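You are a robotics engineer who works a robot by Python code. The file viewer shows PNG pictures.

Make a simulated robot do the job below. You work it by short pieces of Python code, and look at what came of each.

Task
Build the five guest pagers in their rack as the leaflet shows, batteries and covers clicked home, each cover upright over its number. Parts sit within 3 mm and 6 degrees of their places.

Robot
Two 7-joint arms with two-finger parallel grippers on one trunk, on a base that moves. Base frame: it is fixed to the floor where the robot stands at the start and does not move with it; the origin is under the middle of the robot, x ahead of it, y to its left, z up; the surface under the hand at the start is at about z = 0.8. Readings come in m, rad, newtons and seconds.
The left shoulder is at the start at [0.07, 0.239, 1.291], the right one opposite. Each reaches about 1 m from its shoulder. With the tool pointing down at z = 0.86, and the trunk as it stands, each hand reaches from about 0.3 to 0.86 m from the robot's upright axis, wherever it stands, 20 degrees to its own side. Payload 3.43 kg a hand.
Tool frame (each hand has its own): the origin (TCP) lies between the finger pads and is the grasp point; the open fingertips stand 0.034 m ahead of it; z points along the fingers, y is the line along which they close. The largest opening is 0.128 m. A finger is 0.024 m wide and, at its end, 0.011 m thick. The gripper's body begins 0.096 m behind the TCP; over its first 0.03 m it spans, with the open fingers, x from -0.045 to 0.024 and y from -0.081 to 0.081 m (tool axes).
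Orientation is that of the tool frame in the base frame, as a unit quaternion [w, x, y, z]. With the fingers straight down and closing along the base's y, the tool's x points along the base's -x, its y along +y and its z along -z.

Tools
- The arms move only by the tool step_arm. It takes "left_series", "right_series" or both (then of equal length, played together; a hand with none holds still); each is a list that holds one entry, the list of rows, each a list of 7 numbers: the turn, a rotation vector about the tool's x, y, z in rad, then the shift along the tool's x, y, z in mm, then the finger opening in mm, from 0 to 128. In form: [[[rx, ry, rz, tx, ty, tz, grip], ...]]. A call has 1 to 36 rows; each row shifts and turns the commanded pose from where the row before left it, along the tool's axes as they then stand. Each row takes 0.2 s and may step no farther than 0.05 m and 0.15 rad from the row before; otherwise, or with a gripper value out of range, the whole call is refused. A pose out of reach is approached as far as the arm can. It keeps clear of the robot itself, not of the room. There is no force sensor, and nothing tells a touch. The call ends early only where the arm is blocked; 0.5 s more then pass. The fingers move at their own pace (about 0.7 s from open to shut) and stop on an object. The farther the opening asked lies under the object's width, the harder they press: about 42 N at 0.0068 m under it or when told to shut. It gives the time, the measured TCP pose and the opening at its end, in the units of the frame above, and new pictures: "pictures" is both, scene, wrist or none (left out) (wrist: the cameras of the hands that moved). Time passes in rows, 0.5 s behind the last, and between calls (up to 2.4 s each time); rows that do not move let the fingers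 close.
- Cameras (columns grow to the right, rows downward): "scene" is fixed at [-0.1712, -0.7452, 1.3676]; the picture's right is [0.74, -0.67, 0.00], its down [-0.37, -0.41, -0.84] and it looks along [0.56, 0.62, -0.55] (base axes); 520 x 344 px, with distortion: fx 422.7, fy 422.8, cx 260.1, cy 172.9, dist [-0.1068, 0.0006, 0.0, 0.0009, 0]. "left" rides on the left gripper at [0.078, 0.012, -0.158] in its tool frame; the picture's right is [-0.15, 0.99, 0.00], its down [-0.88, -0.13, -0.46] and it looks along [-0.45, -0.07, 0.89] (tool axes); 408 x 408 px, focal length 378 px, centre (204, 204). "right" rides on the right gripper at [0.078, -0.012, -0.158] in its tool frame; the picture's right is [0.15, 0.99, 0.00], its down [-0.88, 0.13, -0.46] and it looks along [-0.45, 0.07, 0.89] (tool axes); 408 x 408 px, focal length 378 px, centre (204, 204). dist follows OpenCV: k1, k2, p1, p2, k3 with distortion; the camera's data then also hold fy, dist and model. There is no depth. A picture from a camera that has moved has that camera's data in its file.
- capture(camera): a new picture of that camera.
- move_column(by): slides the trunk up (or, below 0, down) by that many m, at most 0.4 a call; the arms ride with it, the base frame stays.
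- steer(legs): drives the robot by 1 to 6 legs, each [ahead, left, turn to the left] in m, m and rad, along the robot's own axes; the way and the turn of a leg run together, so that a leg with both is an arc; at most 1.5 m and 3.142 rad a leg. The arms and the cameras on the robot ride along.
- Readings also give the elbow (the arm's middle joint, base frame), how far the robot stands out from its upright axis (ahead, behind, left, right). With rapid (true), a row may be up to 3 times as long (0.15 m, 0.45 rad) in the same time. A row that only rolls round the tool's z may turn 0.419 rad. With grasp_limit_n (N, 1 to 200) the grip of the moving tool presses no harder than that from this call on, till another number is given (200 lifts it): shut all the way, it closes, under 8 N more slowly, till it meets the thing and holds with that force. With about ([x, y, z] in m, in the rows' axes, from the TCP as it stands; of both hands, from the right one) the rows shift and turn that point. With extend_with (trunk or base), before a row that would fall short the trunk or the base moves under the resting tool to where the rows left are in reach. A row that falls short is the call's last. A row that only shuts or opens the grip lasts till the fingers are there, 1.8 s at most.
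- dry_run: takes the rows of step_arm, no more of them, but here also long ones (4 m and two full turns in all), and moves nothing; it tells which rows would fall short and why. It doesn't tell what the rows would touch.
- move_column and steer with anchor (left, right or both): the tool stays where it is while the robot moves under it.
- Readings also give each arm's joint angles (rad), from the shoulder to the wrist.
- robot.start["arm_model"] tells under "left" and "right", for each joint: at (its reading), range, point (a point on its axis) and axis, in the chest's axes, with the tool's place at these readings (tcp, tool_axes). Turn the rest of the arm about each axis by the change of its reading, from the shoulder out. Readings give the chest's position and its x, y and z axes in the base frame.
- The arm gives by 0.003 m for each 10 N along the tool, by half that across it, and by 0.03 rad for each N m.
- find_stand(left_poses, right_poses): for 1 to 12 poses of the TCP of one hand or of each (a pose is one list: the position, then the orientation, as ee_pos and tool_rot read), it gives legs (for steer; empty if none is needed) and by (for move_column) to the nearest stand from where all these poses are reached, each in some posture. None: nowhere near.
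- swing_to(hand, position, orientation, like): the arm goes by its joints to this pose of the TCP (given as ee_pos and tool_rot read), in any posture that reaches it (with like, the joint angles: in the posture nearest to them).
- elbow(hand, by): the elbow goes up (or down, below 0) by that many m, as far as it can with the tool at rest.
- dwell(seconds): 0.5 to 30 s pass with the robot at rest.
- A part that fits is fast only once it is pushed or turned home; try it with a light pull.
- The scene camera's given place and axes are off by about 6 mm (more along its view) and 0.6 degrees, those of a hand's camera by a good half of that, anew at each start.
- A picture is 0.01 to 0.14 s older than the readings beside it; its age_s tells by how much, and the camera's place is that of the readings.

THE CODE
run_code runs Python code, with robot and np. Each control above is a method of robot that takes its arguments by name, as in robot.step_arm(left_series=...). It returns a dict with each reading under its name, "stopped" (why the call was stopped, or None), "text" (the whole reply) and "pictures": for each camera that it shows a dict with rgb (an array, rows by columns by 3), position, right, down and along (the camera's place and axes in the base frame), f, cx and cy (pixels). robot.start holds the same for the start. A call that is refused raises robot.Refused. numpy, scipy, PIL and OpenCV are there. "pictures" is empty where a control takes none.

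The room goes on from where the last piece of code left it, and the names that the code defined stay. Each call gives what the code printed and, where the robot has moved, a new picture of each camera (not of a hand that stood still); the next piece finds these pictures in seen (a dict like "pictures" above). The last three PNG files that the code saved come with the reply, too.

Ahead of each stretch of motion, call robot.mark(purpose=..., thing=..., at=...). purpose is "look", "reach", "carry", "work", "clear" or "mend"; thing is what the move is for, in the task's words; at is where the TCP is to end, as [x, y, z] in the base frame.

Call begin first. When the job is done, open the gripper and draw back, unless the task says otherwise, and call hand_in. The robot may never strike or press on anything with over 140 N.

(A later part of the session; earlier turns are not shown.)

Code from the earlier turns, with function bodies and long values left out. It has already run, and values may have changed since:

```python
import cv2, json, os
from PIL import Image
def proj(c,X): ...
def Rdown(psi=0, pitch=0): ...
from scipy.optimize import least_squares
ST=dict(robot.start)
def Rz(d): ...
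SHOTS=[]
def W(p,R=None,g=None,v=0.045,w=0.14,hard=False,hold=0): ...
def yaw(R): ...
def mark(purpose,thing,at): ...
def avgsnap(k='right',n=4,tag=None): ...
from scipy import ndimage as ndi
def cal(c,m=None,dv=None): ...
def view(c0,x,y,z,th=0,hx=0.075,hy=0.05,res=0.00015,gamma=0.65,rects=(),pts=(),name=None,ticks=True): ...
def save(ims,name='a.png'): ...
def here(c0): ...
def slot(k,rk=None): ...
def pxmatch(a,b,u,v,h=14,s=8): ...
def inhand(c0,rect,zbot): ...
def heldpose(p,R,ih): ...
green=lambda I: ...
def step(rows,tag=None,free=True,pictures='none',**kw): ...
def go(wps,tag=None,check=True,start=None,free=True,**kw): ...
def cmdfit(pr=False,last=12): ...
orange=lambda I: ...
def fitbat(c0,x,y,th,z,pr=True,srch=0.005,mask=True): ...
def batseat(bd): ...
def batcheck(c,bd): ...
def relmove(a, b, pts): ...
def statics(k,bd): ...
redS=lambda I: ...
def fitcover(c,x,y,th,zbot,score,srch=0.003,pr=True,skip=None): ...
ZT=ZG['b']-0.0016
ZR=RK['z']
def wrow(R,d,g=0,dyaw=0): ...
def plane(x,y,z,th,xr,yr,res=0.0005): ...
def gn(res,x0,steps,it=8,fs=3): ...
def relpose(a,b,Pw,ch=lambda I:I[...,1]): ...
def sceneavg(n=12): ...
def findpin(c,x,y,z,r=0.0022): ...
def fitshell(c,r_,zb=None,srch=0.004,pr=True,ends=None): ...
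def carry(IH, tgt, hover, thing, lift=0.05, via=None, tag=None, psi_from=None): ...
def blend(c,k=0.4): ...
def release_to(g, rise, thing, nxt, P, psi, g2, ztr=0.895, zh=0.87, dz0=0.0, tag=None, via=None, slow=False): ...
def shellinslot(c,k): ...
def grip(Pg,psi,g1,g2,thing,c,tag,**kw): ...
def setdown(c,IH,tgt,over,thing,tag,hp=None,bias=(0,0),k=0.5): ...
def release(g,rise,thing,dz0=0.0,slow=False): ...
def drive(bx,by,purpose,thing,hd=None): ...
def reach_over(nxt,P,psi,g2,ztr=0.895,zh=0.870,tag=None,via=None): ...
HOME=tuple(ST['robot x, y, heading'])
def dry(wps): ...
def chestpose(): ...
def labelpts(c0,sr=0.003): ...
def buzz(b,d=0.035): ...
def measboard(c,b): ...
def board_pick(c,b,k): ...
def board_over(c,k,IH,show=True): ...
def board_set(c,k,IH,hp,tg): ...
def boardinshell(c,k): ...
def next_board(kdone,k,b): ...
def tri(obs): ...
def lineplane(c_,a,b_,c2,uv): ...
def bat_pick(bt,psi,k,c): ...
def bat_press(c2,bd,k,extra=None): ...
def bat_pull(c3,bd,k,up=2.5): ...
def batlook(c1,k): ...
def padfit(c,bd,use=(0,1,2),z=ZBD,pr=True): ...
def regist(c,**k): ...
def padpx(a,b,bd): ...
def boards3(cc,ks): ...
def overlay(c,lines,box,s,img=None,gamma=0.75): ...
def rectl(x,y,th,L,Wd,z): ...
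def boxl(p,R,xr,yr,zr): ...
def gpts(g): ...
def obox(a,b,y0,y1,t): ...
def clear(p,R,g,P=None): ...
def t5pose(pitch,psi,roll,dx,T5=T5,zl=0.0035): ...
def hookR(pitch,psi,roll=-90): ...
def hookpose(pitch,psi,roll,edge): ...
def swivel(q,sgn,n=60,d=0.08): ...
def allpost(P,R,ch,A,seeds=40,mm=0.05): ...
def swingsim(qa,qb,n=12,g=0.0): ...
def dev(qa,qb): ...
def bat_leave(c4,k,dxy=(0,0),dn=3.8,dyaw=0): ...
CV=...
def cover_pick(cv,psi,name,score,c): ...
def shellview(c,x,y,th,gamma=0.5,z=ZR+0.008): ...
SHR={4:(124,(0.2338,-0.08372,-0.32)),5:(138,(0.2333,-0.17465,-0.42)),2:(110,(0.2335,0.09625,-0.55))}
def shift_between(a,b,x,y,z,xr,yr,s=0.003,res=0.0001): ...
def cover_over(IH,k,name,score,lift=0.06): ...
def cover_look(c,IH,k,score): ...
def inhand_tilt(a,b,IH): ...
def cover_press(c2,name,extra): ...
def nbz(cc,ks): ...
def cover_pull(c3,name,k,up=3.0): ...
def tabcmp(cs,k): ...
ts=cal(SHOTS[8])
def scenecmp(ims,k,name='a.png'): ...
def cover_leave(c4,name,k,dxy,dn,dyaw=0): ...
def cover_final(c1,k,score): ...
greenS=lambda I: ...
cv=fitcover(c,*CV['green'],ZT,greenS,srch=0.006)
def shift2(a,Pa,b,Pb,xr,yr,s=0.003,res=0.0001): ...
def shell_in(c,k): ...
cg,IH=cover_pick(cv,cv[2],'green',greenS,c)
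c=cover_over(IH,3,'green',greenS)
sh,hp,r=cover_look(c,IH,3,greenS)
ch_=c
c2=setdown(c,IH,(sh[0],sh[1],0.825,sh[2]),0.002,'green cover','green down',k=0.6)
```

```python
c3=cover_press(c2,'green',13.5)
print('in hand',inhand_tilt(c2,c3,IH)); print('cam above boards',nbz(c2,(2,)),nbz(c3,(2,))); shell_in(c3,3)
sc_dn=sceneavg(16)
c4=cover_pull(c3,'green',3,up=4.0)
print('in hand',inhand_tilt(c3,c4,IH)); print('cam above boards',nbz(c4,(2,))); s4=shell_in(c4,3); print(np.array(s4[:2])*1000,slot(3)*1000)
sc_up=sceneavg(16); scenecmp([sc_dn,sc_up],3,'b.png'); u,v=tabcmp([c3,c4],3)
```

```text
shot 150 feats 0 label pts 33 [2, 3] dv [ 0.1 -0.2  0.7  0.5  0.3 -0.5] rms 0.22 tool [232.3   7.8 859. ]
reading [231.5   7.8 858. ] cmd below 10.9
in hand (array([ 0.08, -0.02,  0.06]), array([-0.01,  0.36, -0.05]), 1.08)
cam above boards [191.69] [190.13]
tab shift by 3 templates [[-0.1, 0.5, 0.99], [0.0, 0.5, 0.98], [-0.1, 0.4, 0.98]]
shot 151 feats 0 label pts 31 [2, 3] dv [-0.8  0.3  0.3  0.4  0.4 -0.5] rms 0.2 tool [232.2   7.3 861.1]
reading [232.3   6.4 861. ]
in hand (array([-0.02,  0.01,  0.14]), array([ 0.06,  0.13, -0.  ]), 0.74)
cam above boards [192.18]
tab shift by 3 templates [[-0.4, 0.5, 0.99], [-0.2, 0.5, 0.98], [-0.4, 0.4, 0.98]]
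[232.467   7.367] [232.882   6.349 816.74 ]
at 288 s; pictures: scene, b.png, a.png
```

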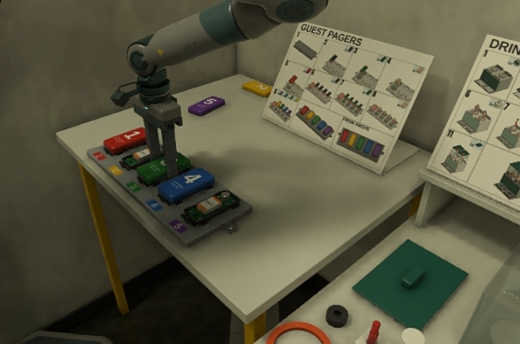

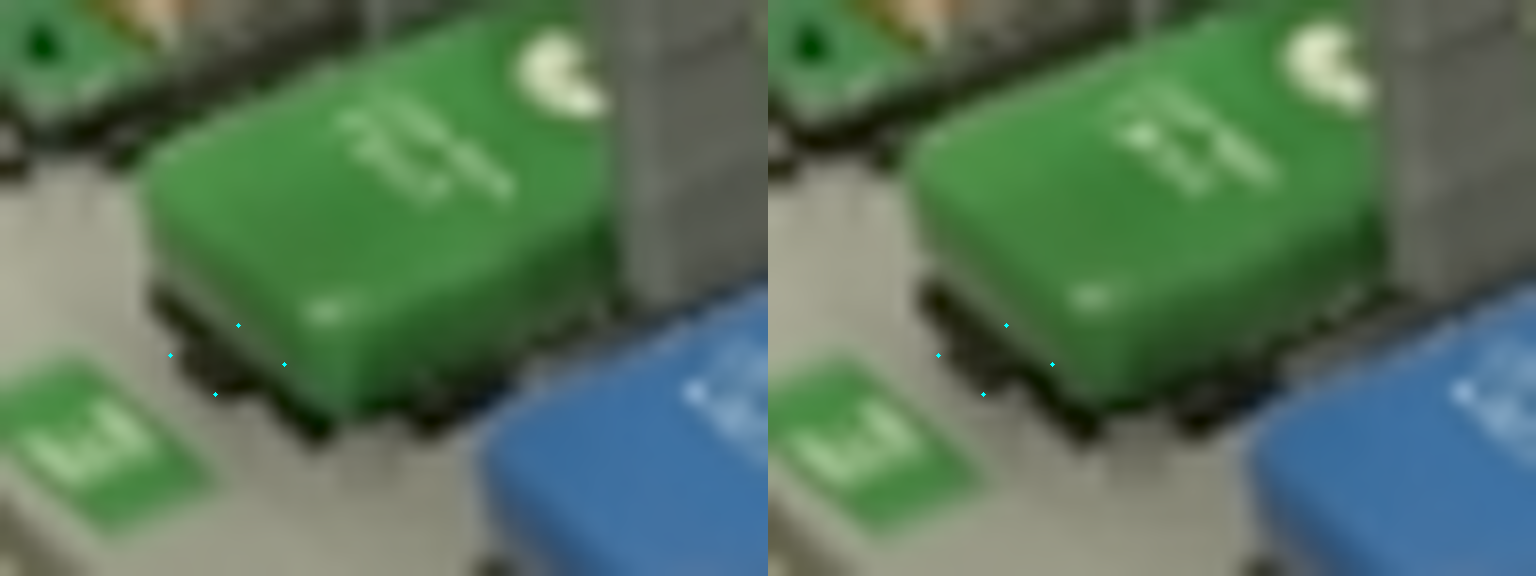

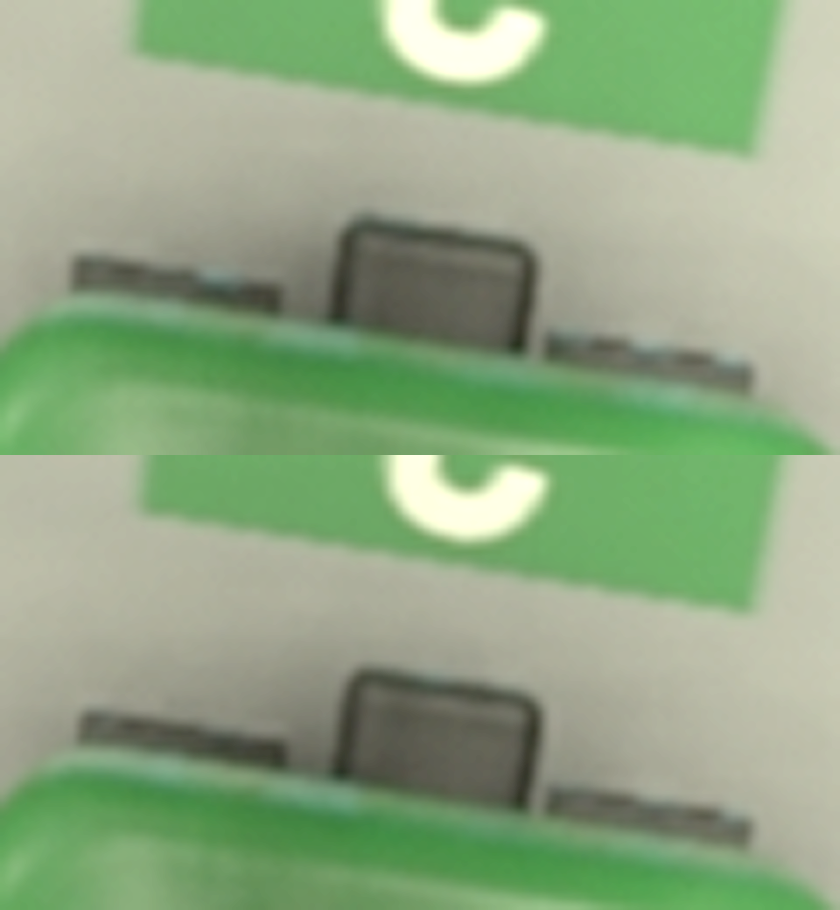

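```python
def tabrise(A_,B_,k):
    sh=SHR[k][1]; A_=np.array(A_,float).mean(-1); B_=np.array(B_,float).mean(-1); out=[]
    for nm,P,hu,hv in(('tab',(sh[0]-0.0665,sh[1]-0.002,ZR+0.001),2.2,2.2),('label',(sh[0]-0.083,sh[1],ZR),4,4),('cover',(sh[0]-0.025,sh[1],0.841),7,5),('side',(sh[0]-0.012,sh[1]-0.026,ZR+0.001),2.5,2.5)):
        u,v=proj(ts,np.array(P)); U,V=np.meshgrid(np.arange(u-hu,u+hu,0.25),np.arange(v-hv,v+hv,0.25))
        a=ndi.map_coordinates(A_,[V,U],order=3)
        def res(x): return (ndi.map_coordinates(B_,[V+x[0],U+0.15*x[0]],order=3)*x[1]-a).ravel()
        s=least_squares(res,[0,1]); out.append((nm,round(-s.x[0]/0.377,2),round(float(s.fun.std()),1)))
    print('rise mm',out)
tabrise(sc_dn,sc_up,3)
sh_=SHR[3][1]; u,v=proj(ts,np.array([sh_[0]-0.05,sh_[1],ZR+0.004])); u=int(round(u)); v=int(round(v))
D=(np.array(sc_up,float)-np.array(sc_dn,float)).mean(-1)[v-20:v+16,u-18:u+30]
Image.fromarray(cv2.resize(np.clip(128+D*4,0,255).astype(np.uint8),None,fx=16,fy=16,interpolation=cv2.INTER_NEAREST)).save('a.png')
```

```text
rise mm [('tab', np.float64(1.13), 1.9), ('label', np.float64(-0.02), 0.6), ('cover', np.float64(1.93), 3.1), ('side', np.float64(0.77), 3.5)]
at 288 s; pictures: a.png
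```

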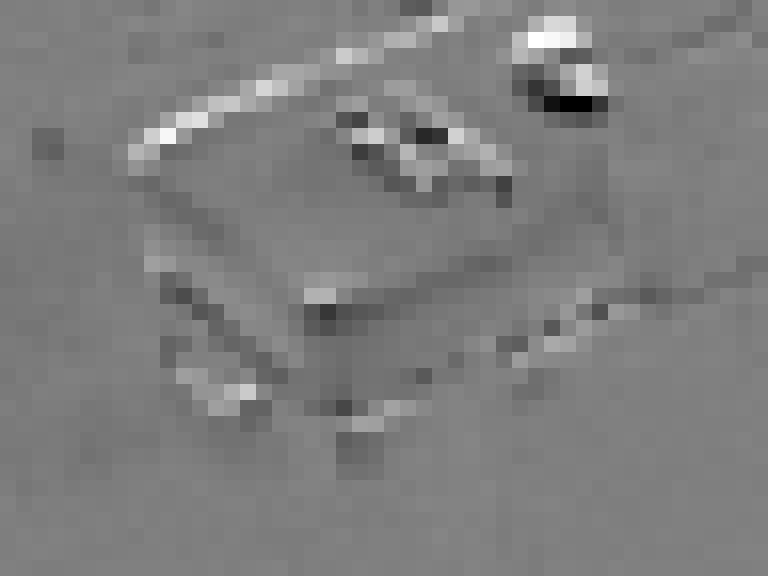

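```python
c1=cover_leave(c4,'green',3,(0.3,-0.8),4.2); r=cover_final(c1,3,greenS)
tabrise(sceneavg(16),sc_up,3)
print(dry([((0.542,0.26,0.895),10),((0.542,0.26,0.837),10),((0.542,0.26,0.9),10),((0.233,-0.174,0.9),0),((0.233,-0.174,0.845),0)])[:400])
```

```text
6 rows; err mm [0.8 1.2 0.2] deg [ 0.06 -0.39 -0.12]
t 290.5 right p [233.8   7.7 892. ] yaw -0.23 z [ 0.004 -0.    -1.   ] g 0.0756 q [ 1.01  1.23 -1.77  2.32 -2.24  1.2  -1.12] elb [ 0.341 -0.281  1.267]
shot 152 feats 0 label pts 35 [2, 3] dv [-0.3 -0.2  0.3  0.3  0.3 -0.1] rms 0.33 tool [233.8   7.9 892.6]
rect x 233.3 y 6.2 th -0.18 L 116.6 W 57.5 n [38 38 97 97] med res [0.01, 0.01, 0.1, 0.12]
cover off slot [ 0.43 -0.19] -0.06
tab shift by 3 templates [[0.1, -0.6, 0.99], [0.2, -0.6, 0.98], [0.1, -0.7, 0.99]]
shell off slot [ 0.05 -0.08]
rise mm [('tab', np.float64(1.37), 3.3), ('label', np.float64(0.0), 0.7), ('cover', np.float64(1.18), 4.3), ('side', np.float64(-0.01), 5.7)]
every row is in reach
at 291 s; pictures: scene, right, a.png
```

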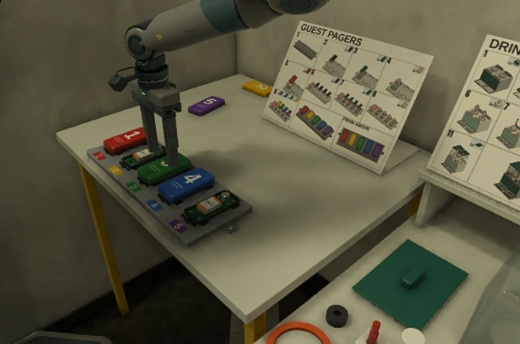

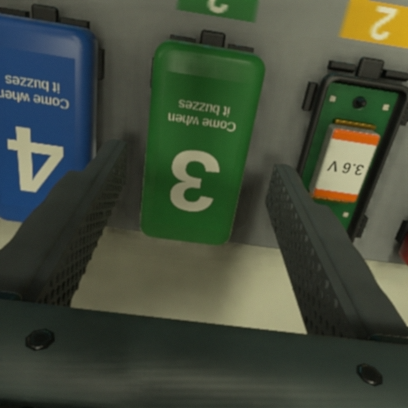

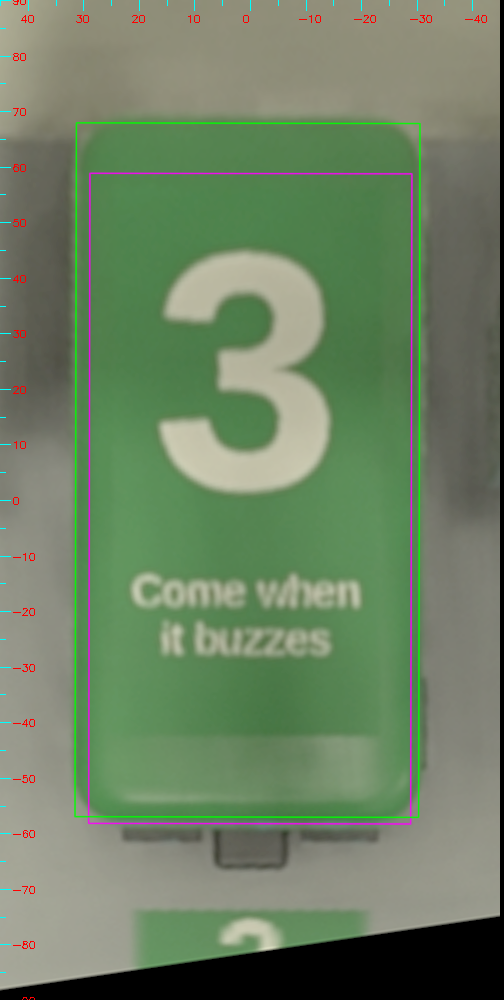

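```python
c=reach_over('purple cover',CV['purple'],10,80,zh=0.875,tag='purple hover')
purpS=lambda I:(I[...,2]-I[...,1])/(I.mean(-1)+15)
cv=fitcover(c,*CV['purple'],ZT,purpS,srch=0.008); cv=fitcover(c,*cv[:3],ZT,purpS,srch=0.003)
save([view(c,cv[0],cv[1],ZT+0.015,cv[2],hx=0.075,hy=0.045,res=0.00018,rects=[(cv[0],cv[1],cv[2],0.1165,0.0577,ZT+0.015,(0,255,0)),(cv[0],cv[1],cv[2],0.1165,0.0577,ZT+0.001,(255,0,255))])])
```

```text
11 rows; err mm [ 0.9  1.6 -0.8] deg [-0.02  0.23 -0.13]
t 293.8 right p [542.9 261.6 874.2] yaw 9.87 z [-0.004 -0.    -1.   ] g 0.0796 q [ 1.21  0.56 -1.6   0.82 -1.65  1.21 -2.26] elb [0.359 0.003 1.234]
shot 153
rect x 541.1 y 259.9 th 10.74 L 116.1 W 57.0 n [38 38 97 97] med res [0.1, 0.0, 0.0, 0.0]
rect x 541.1 y 259.9 th 10.74 L 116.1 W 57.0 n [38 38 97 97] med res [0.1, 0.0, 0.0, 0.0]
at 294 s; pictures: scene, right, a.png
```

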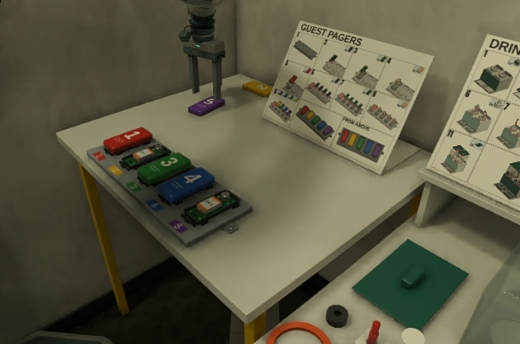

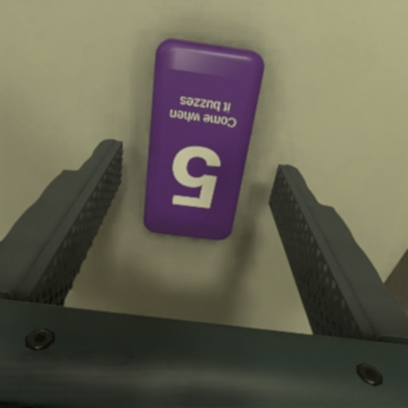

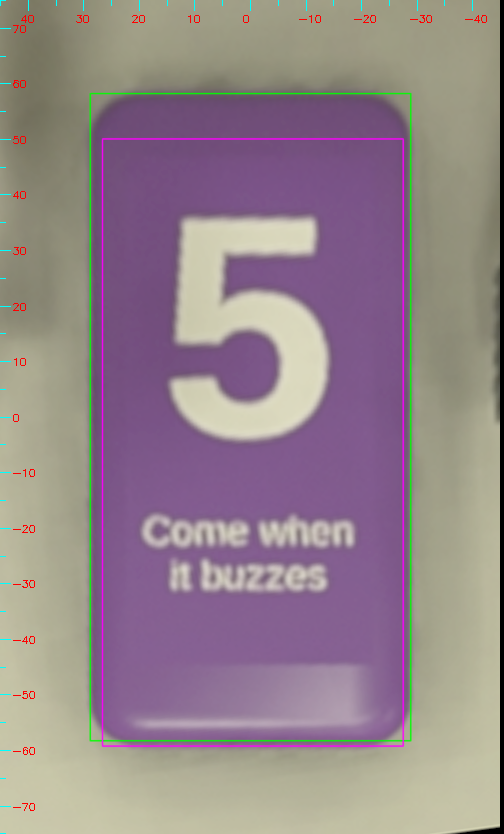

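```python
cg,IH=cover_pick(cv,cv[2],'purple',purpS,c)
assert 0.055<ST['right_grip_width']<0.060
c=cover_over(IH,5,'purple',purpS); print(pxmatch(cg,c,190,205,14,5),pxmatch(cg,c,212,135,14,5)); sh,hp,r=cover_look(c,IH,5,purpS)
```

```text
6 rows; err mm [-0.4 -0.3 -0.3] deg [-0.23 -0.02  0.17]
t 296.1 right p [540.7 259.6 837.3] yaw 10.91 z [ 0.    -0.004 -1.   ] g 0.0577 q [ 1.16  0.52 -1.59  0.73 -1.65  1.16 -2.33] elb [0.343 0.017 1.213]
shot 154 [540.894 259.758 837.878]
rect x 541.5 y 259.7 th 10.77 L 116.0 W 57.3 n [38 38 26 26] med res [0.05, 0.02, 0.02, 0.03]
[-0.646 -0.032 38.566] -0.08200290312225889 0.0577
17 rows; err mm [ 0.4 -0.2 -1. ] deg [ 0.12  0.34 -0.01]
t 300.7 right p [ 233.1 -174.8  875.6] yaw -0.34 z [-0.006  0.002 -1.   ] g 0.0577 q [ 0.79  1.62 -1.85  2.31 -2.41  0.84 -1.34] elb [ 0.267 -0.412  1.356]
shot 155 feats 0 label pts 33 [4, 5] dv [-0.9 -0.3  0.5  0.3  0.5 -0.1] rms 0.17 tool [ 232.2 -174.8  877.3]
[ 0.06 -0.    0.99] [-0.03  0.09  0.99]
tab shift by 3 templates [[0.1, -0.1, 0.99], [0.2, -0.1, 0.98], [0.0, -0.2, 0.98]]
rect x 232.8 y -174.9 th -0.84 L 114.9 W 57.5 n [38 38 25 25] med res [0.08, 0.01, 0.06, 0.11]
held [ 232.63 -174.71  838.72] -0.54 shell [ 233.4  -174.78] -0.42
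at 301 s; pictures: scene, right, a.png
```

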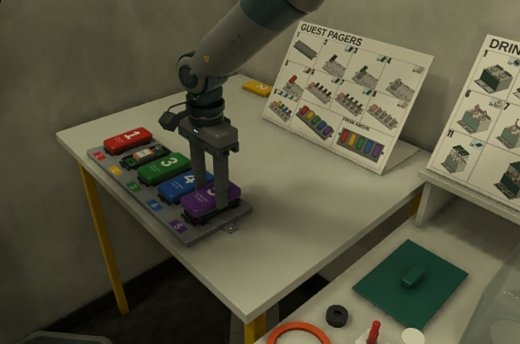

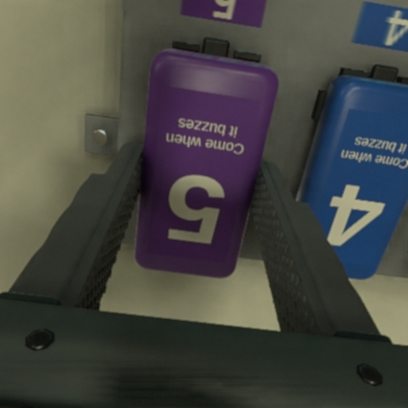

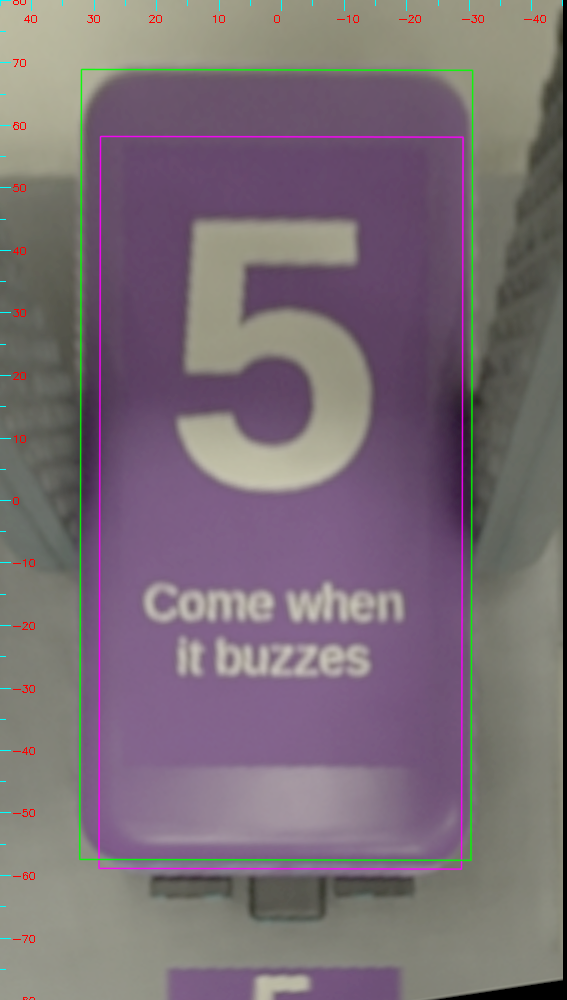

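```python
ch_=c
c2=setdown(c,IH,(sh[0]-0.0001,sh[1]+0.0001,0.825,sh[2]),0.002,'purple cover','purple down',k=0.6)
print('in hand',inhand_tilt(ch_,c2,IH)); sh2,hp2,r2=cover_look(c2,IH,5,purpS)
```

```text
seen off [-0.67 -0.02 15.72] move [  0.45  -0.01 -15.35] 0.12
5 rows; err mm [ 0.5 -0.5 -0.5] deg [-0.23 -0.11 -0.12]
t 302.2 right p [ 233.4 -175.2  861.1] yaw -0.46 z [ 0.002 -0.004 -1.   ] g 0.0577 q [ 0.78  1.59 -1.86  2.28 -2.45  0.83 -1.3 ] elb [ 0.27  -0.398  1.346]
shot 156 feats 0 label pts 28 [4, 5] dv [-1.   0.2  0.4  0.4  0.5  0.1] rms 0.15 tool [ 232.7 -174.8  861.6]
now off [ 0.1  -0.29 -1.96] -0.15 cmd z below reading 0.1
in hand (array([-0.  ,  0.01, -0.01]), array([-0.09,  0.02,  0.01]), 0.62)
tab shift by 3 templates [[0.0, -0.2, 0.98], [0.1, -0.2, 0.98], [-0.1, -0.3, 0.98]]
rect x 232.5 y -175.1 th -0.74 L 117.7 W 57.6 n [38 38 28 28] med res [0.11, 0.05, 0.1, 0.15]
held [ 233.4  -174.97  823.04] -0.57 shell [ 233.3  -174.88] -0.42
at 302 s; pictures: scene, right, a.png
```

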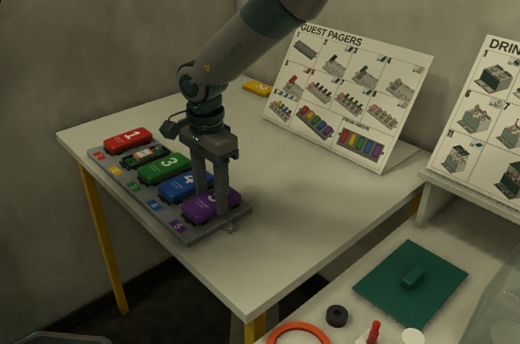

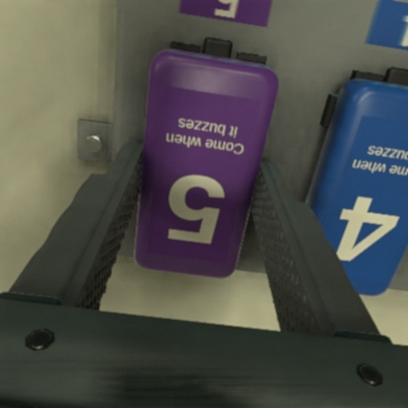

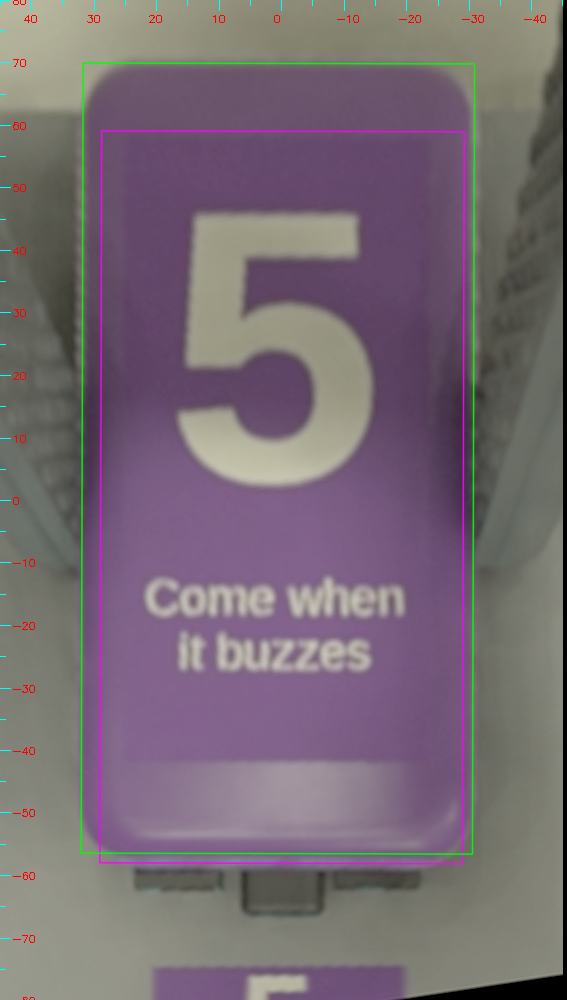

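```python
c3=cover_press(c2,'purple',13.8)
print('in hand',inhand_tilt(c2,c3,IH)); shell_in(c3,5); print((np.array(heldpose(*here(c3),IH)[:3])*1000).round(2))
sc_dn=sceneavg(16)
c4=cover_pull(c3,'purple',5,up=4.3)
print('in hand',inhand_tilt(c3,c4,IH)); s4=shell_in(c4,5); print(np.array(s4[:2])*1000,slot(5)*1000,(np.array(heldpose(*here(c4),IH)[:3])*1000).round(2))
sc_up=sceneavg(16); scenecmp([sc_dn,sc_up],5,'b.png'); u,v=tabcmp([c3,c4],5); tabrise(sc_dn,sc_up,5)
```

```text
shot 157 feats 0 label pts 31 [4, 5] dv [-1.2 -0.4 -0.  -0.   0.2 -0. ] rms 0.11 tool [ 232.5 -174.3  860.1]
reading [ 233.2 -173.5  860.3] cmd below 12.8
in hand (array([ 0.02, -0.02,  0.19]), array([ 0.  ,  0.33, -0.  ]), 0.93)
tab shift by 3 templates [[-0.1, -0.1, 0.99], [0.0, -0.1, 0.98], [-0.1, -0.2, 0.99]]
[ 233.36 -174.57  821.5 ]
shot 158 feats 0 label pts 31 [4, 5] dv [-1.6  0.1  0.5  0.4  0.6 -0.7] rms 0.18 tool [ 232.2 -174.6  865.3]
reading [ 233.3 -174.7  864.3]
in hand (array([0.05, 0.02, 0.24]), array([ 0.09,  0.03, -0.  ]), 0.9)
tab shift by 3 templates [[-0.1, -0.1, 0.98], [0.0, -0.1, 0.97], [-0.1, -0.2, 0.98]]
[ 233.233 -174.783] [ 232.53  -173.745  816.74 ] [ 232.99 -174.79  826.72]
rise mm [('tab', np.float64(4.17), 2.3), ('label', np.float64(0.03), 0.8), ('cover', np.float64(4.89), 5.9), ('side', np.float64(3.95), 2.0)]
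at 304 s; pictures: scene, right, b.png, a.png
```

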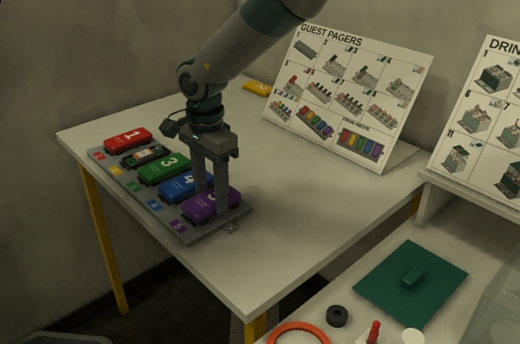

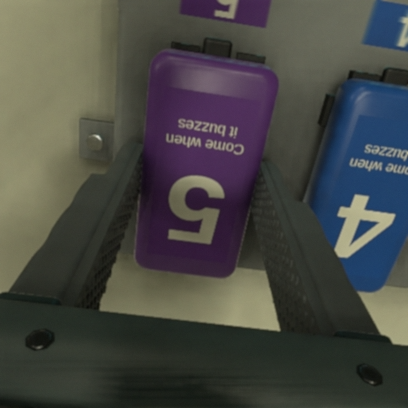

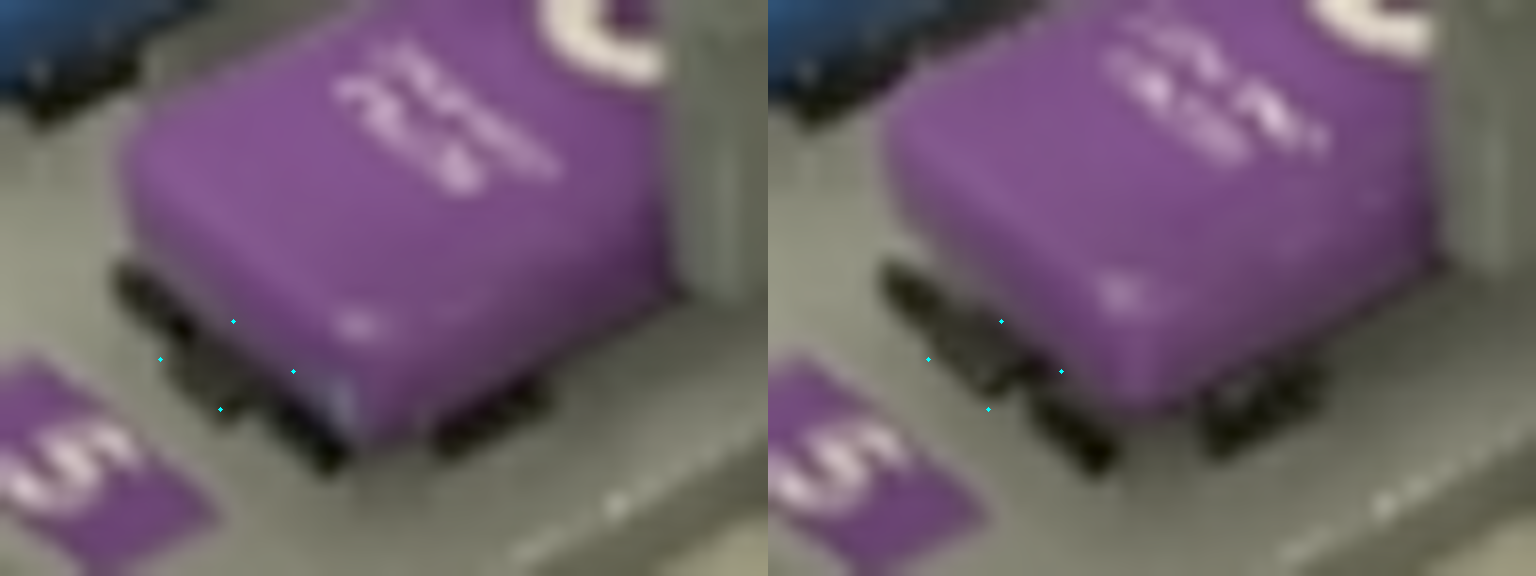

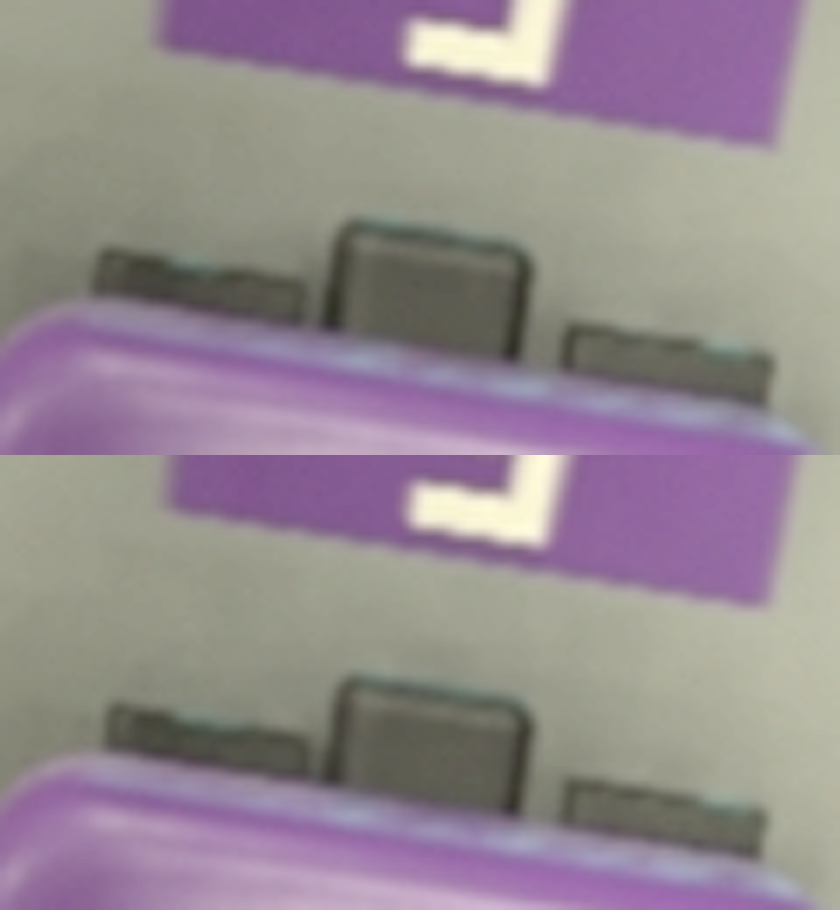

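```python
c1=cover_leave(c4,'purple',5,(-0.5,0.9),6.0); r=cover_final(c1,5,purpS)
sc_=sceneavg(16); tabrise(sc_dn,sc_,5)
WL=[([(0.832,0.05,ZT),(0.832,0.454,ZT),(0.4,0.454,ZT)],(0,255,255)),([(0.832,0.454,ZT),(0.832,0.454,1.1)],(0,255,255)),(rectl(*CV['yellow'],0.1165,0.0577,ZT+0.015),(255,0,255)),([(0.808,0.092,0.803),(0.617,0.092,0.803),(0.765,0.092,1.067)],(255,0,0))]
Image.fromarray(overlay(SHOTS[8],WL,(190,20,320,140),7,img=sc_)).save('b.png')
Image.fromarray(overlay(SHOTS[6],WL,(150,180,408,330),4)).save('c.png')
```

```text
6 rows; err mm [ 0.5 -1.5 -0.4] deg [-0.05 -0.08  0.06]
t 306.1 right p [ 233.1 -175.   892.2] yaw -0.23 z [ 0.004 -0.002 -1.   ] g 0.0758 q [ 0.8   1.66 -1.82  2.35 -2.39  0.87 -1.36] elb [ 0.258 -0.414  1.363]
shot 159 feats 0 label pts 34 [4, 5] dv [-0.3  0.2  0.1  0.2  0.2 -0.6] rms 0.15 tool [ 233.1 -174.5  892.3]
rect x 233.9 y -173.7 th -0.59 L 115.7 W 57.6 n [38 38 96 96] med res [0.09, 0.02, 0.11, 0.2]
cover off slot [1.39 0.02] -0.47
tab shift by 3 templates [[0.1, 0.8, 0.99], [0.2, 0.8, 0.99], [0.0, 0.7, 0.98]]
shell off slot [ 0.87 -0.14]
rise mm [('tab', np.float64(0.96), 1.9), ('label', np.float64(0.01), 0.5), ('cover', np.float64(1.12), 8.0), ('side', np.float64(0.99), 4.0)]
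at 306 s; pictures: scene, right, a.png, b.png, c.png
```

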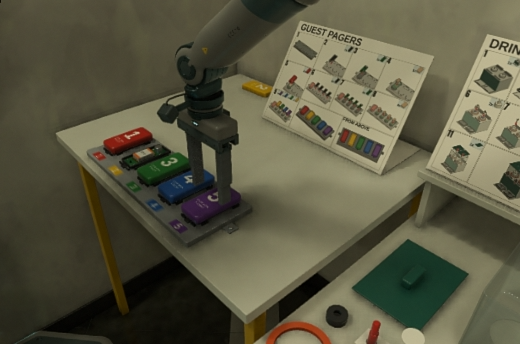

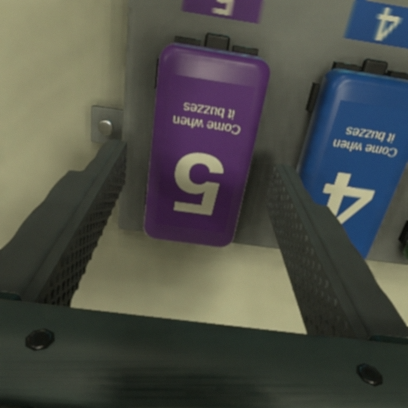

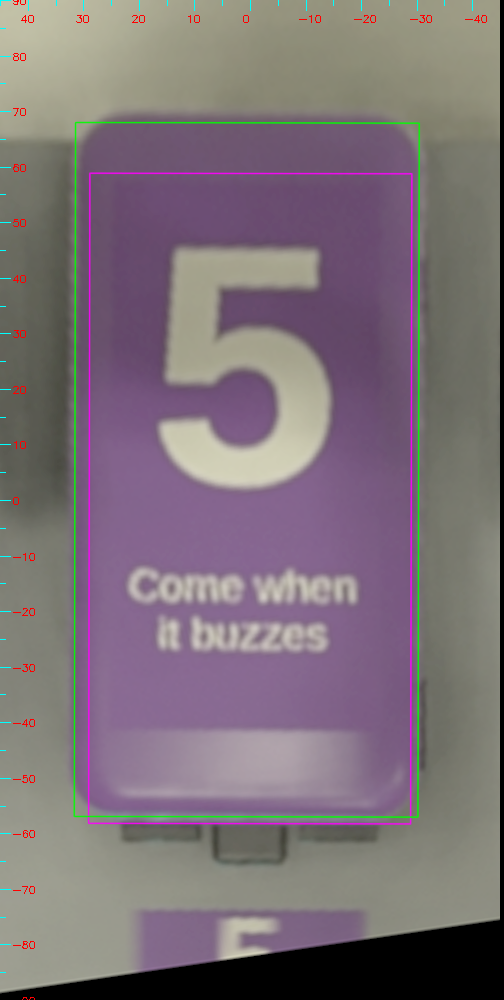

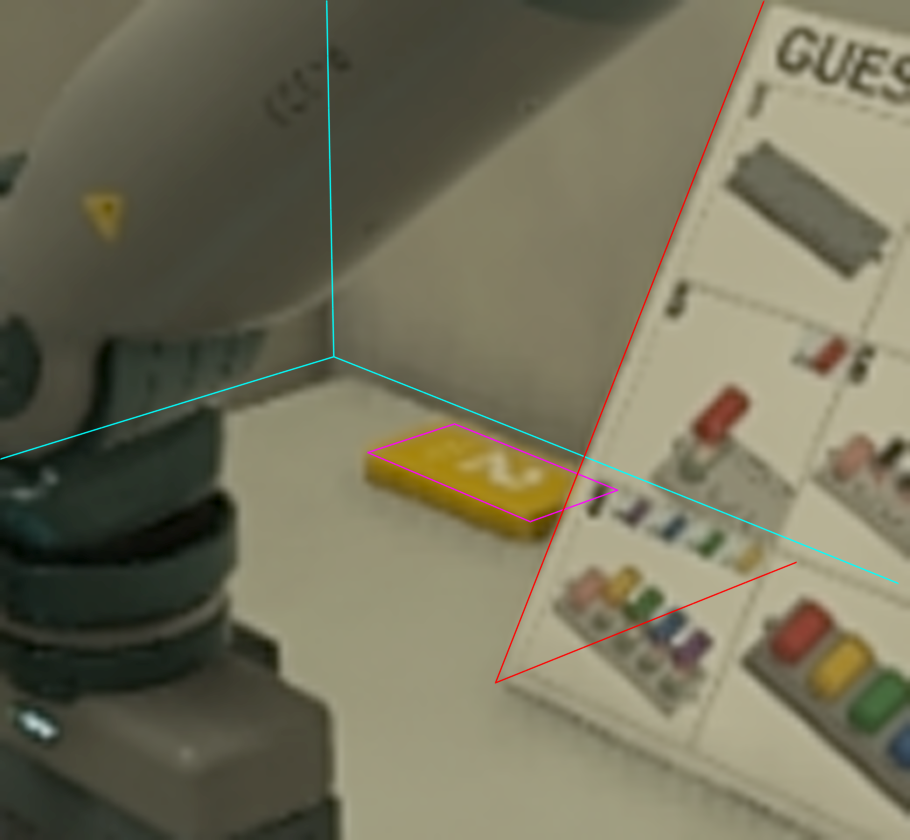

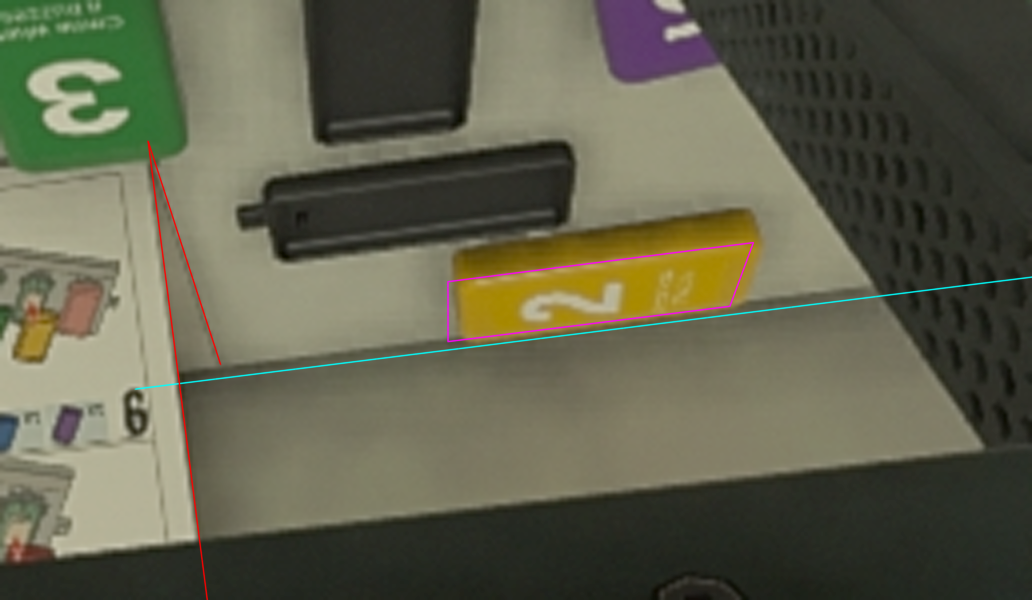

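```python
CV['yellow']=np.array([0.7585,0.251,-90.]); GY=np.array([0.7425,0.251])
for d_ in((0.18,0.02),(0.2,0.03),(0.21,0.04)):
    g_=GY-d_
    print(d_,dry([((g_[0],g_[1],0.895),-83),((g_[0],g_[1],0.837),-90),((g_[0],g_[1],0.9),-90),((0.233,0.096,0.9),0),((0.233,0.096,0.845),0)])[:300], np.hypot(g_[0]+0.037,g_[1]+0.097).round(3))
print(ST['stands out'],ST['left_ee_pos'],ST['left_elbow'])
for n in(70,73,97,100): print({k:SHOTS[n].get(k) for k in('tag',)},SHOTS[n+1]['tp'].round(3))
```

```text
(0.18, 0.02) every row is in reach 0.683
(0.2, 0.03) every row is in reach 0.661
(0.21, 0.04) every row is in reach 0.647
[0.299, 0.299, 0.36, 0.746] [-0.3884, 0.2754, 0.6596] [-0.6203, 0.0835, 1.0545]
{'tag': 'drive'} [0.68  0.183 0.872]
{'tag': 'drive'} [ 0.232 -0.084  0.864]
{'tag': 'drive'} [0.655 0.369 0.869]
{'tag': 'drive'} [0.267 0.097 0.872]
at 306 s; pictures: scene
```

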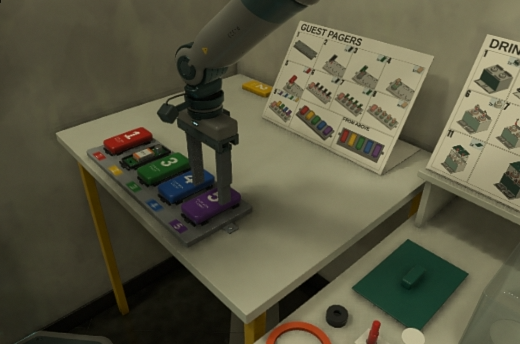

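```python
drive(HOME[0]+0.19,HOME[1]+0.022,'reach','yellow cover')
c=reach_over('yellow cover',GY-[0.004,0],-90,102,zh=0.875,tag='yellow hover')
yelS=lambda I:(I[...,0]-I[...,2])/(I.mean(-1)+15)
cv=fitcover(c,*CV['yellow'],ZT,yelS,srch=0.007); cv=fitcover(c,*cv[:3],ZT,yelS,srch=0.003)
save([view(c,cv[0],cv[1],ZT+0.015,cv[2],hx=0.075,hy=0.045,res=0.00018,rects=[(cv[0],cv[1],cv[2],0.1165,0.0577,ZT+0.015,(0,255,0)),(cv[0],cv[1],cv[2],0.1165,0.0577,ZT+0.001,(255,0,255))])])
Image.fromarray(overlay(c,WL,(0,0,408,408),2)).save('b.png')
```

```text
[-0.0686, 0.0375, 0.778] []
t 308.4 right p [ 419.9 -154.1  891.6] yaw 0.00 z [ 0.004 -0.002 -1.   ] g 0.0758 q [ 0.8   1.66 -1.82  2.35 -2.39  0.87 -1.36] elb [ 0.447 -0.393  1.365]
13 rows; err mm [ 2.4 -2.  -0.2] deg [-0.08  0.08 -0.16]
t 312.5 right p [740.9 249.  874.8] yaw -90.16 z [-0.001 -0.001 -1.   ] g 0.1017 q [ 1.15  0.63 -1.44  0.87 -1.76  1.26 -0.54] elb [ 0.549 -0.009  1.224]
shot 161
rect x 756.5 y 252.0 th -88.21 L 116.3 W 57.5 n [38 38 97 97] med res [0.08, 0.01, 0.09, 0.1]
rect x 756.5 y 252.0 th -88.21 L 116.3 W 57.5 n [38 38 97 97] med res [0.11, 0.01, 0.09, 0.1]
at 313 s; pictures: scene, right, left, a.png, b.png
```

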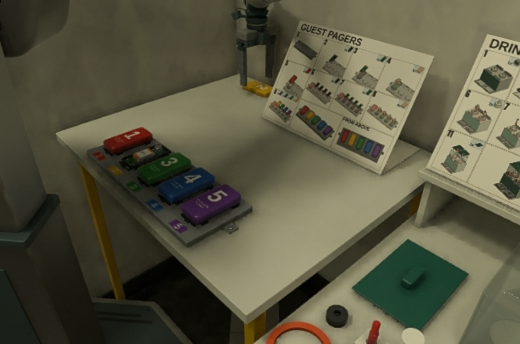

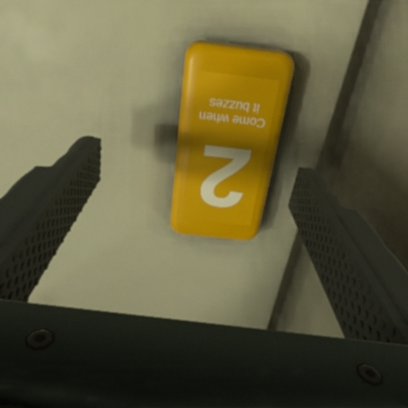

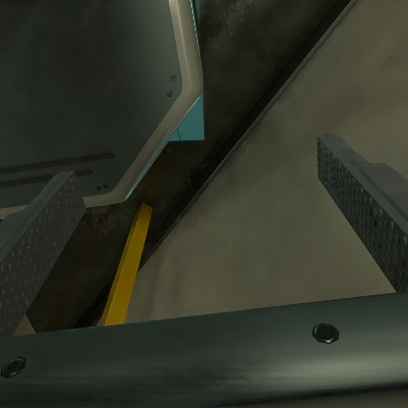

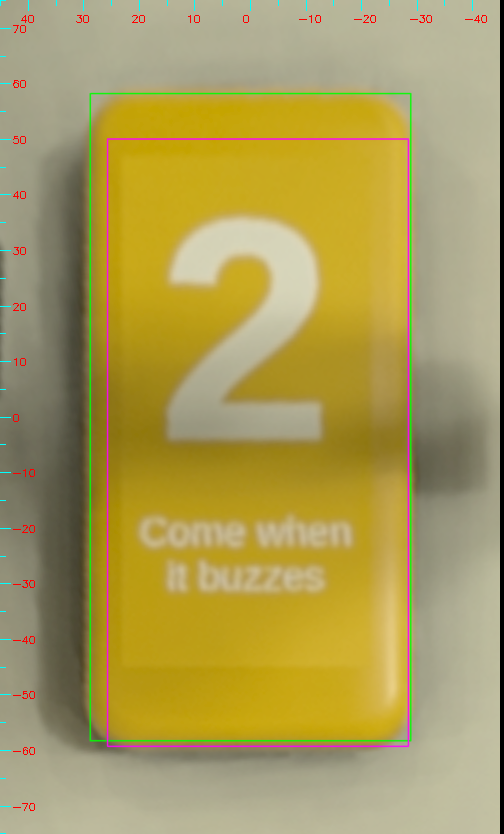

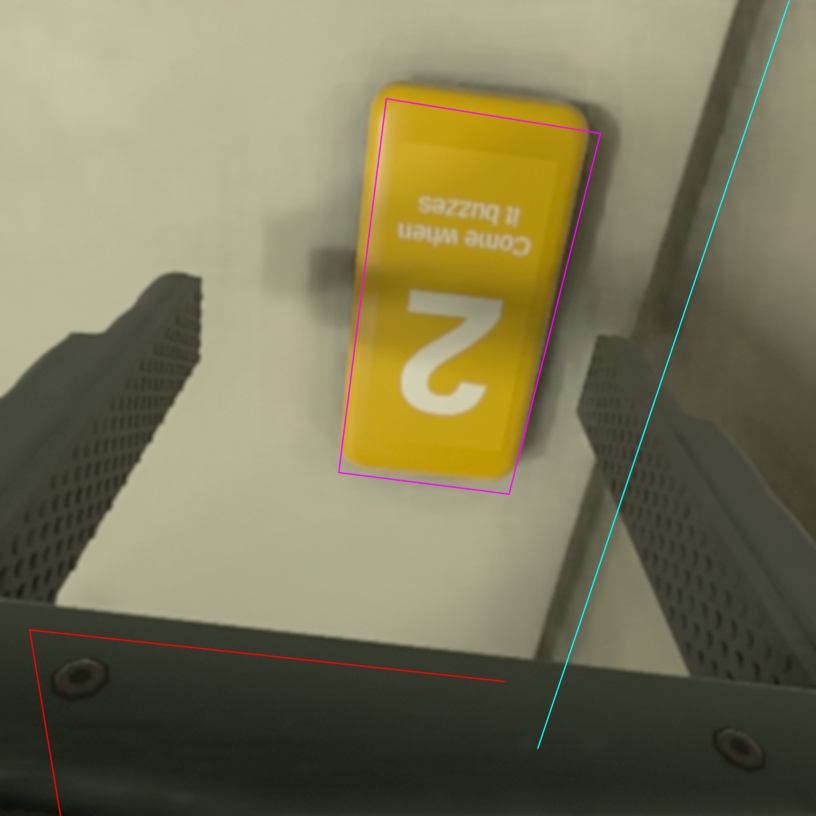

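```python
Pg=np.array([cv[0],cv[1],0.8376])-0.0145*Rz(cv[2])[:,1]; print(Pg)
mark('reach','yellow cover',Pg); p,R=blend(c,0.5)
go([W(Pg+[0,0,0.015],Rdown(cv[2]),100,v=0.023,hard=True),W(Pg,g=97,v=0.0076,hard=True,hold=2),W(Pg,g=78,hard=True),W(Pg,g=62,hard=True),W(Pg,g=0,hard=True)],start=(p,R),tag='yellow grip',grasp_limit_n=35)
cg=avgsnap(tag='yellow grip'); p,R=here(cg)
r=fitcover(cg,p[0],p[1],cv[2],ZT,yelS,srch=0.004,skip=lambda si,a:si>=2 and a>-0.03 and a<0.04); IH=inhand(cg,r,ZT); print(IH['o']*1000,IH['dth'],ST['right_grip_width'])
save([view(cg,r[0],r[1],ZT+0.015,r[2],hx=0.075,hy=0.045,res=0.00018,rects=[(r[0],r[1],r[2],0.1165,0.0577,ZT+0.015,(0,255,0)),(r[0],r[1],r[2],0.1165,0.0577,ZT+0.001,(255,0,255))])])
```

```text
[0.742 0.252 0.838]
8 rows; err mm [-1.3  0.5  0. ] deg [ 0.   -0.    0.16]
t 315.2 right p [740.7 252.1 837.6] yaw -88.06 z [ 0.  0. -1.] g 0.0576 q [ 1.11  0.56 -1.44  0.74 -1.75  1.2  -0.64] elb [0.533 0.013 1.201]
rect x 740.2 y 250.8 th -87.49 L 116.0 W 57.4 n [38 38 27 27] med res [0.0, 0.01, 0.01, 0.09]
[-1.42  -0.249 38.199] 0.684421662373552 0.0576
at 315 s; pictures: scene, right, a.png
```

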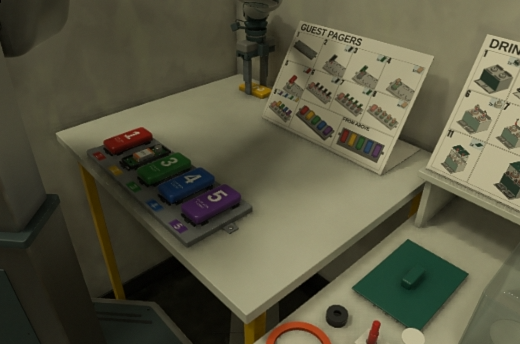

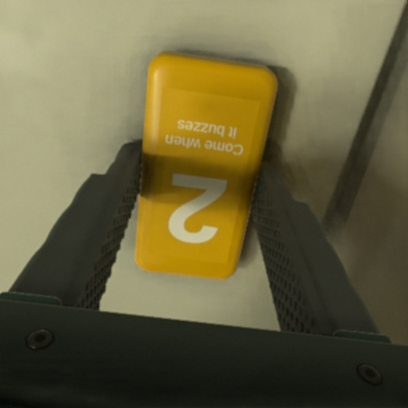

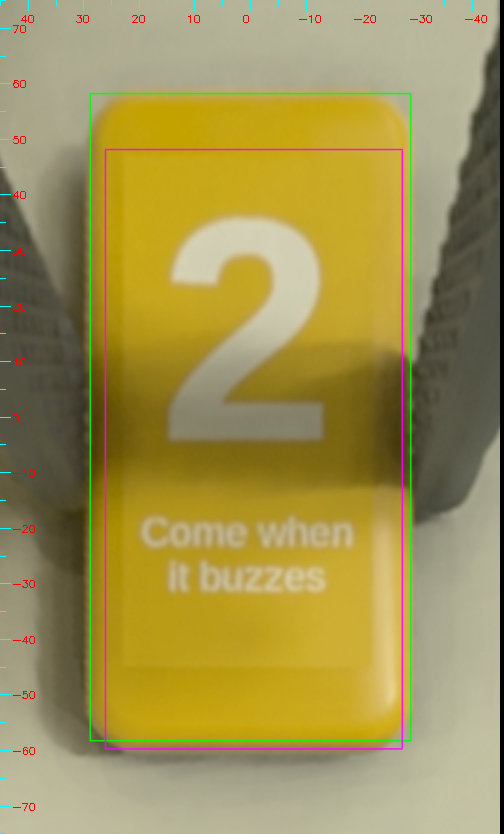

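```python
p,R=cmdfit(); sh=SHR[2][1]
mark('carry','yellow cover',(sh[0],sh[1],0.861))
go([W(p+[-0.003,0,0.022],v=0.022,hard=True),W(p+[-0.04,-0.005,0.06],v=0.03,hard=True)],start=(p,R),tag='yellow lift')
drive(HOME[0],HOME[1],'carry','yellow cover',hd=44.4)
p,R=cmdfit(); y0=yaw(R); Rt=Rdown(sh[2]-IH['dth']); Pt=np.array([sh[0],sh[1],0.825])-Rt@IH['o']; Ph=Pt+[0,0,0.013]
mark('carry','yellow cover',Pt)
go([W([Ph[0],Ph[1],0.899],Rdown(yaw(Rt)-4),w=0.147,v=0.048),W(Ph+[0,0,0.011],Rt,v=0.025),W(Ph,v=0.011,hard=True)],start=(p,R),tag='yellow over')
c=avgsnap(tag='yellow over'); regist(c)
print('in hand',inhand_tilt(cg,c,IH)); sh,hp,r=cover_look(c,IH,2,yelS)
```

```text
4 rows; err mm [-1.8 -0.   2.1] deg [-0.07  0.02  0.14]
t 316.6 right p [699.4 247.1 899.6] yaw -88.06 z [ 0.  0. -1.] g 0.0575 q [ 1.16  0.72 -1.45  1.15 -1.79  1.3  -0.39] elb [ 0.556 -0.047  1.234]
[-0.2569, 0.0244, 0.774] []
t 319.0 right p [512.5 226.4 896.9] yaw -88.54 z [ 0.  0. -1.] g 0.0575 q [ 1.16  0.72 -1.45  1.15 -1.79  1.3  -0.39] elb [ 0.366 -0.064  1.233]
12 rows; err mm [ 0.8 -1.6  2.6] deg [-0.12 -0.11 -0.03]
t 321.9 right p [232.9  94.9 878.8] yaw -1.26 z [ 0.002 -0.002 -1.   ] g 0.0575 q [ 1.04  1.01 -1.72  2.19 -2.17  1.27 -1.06] elb [ 0.355 -0.194  1.231]
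shot 164 feats 0 label pts 33 [1, 2] dv [-0.9  0.3 -0.4  0.   0.1 -0.6] rms 0.14 tool [232.1  95.4 878. ]
in hand (array([-0.  ,  0.03,  0.06]), array([-0.03,  0.21, -0.02]), 4.87)
tab shift by 3 templates [[0.0, 0.1, 0.99], [0.1, 0.1, 0.98], [0.0, 0.0, 1.0]]
rect x 233.9 y 95.2 th -0.72 L 115.2 W 57.6 n [38 38 26 26] med res [0.1, 0.0, 0.08, 0.09]
held [233.65  95.13 839.85] -0.61 shell [233.53  96.32] -0.55
at 322 s; pictures: scene, right, left, a.png
```

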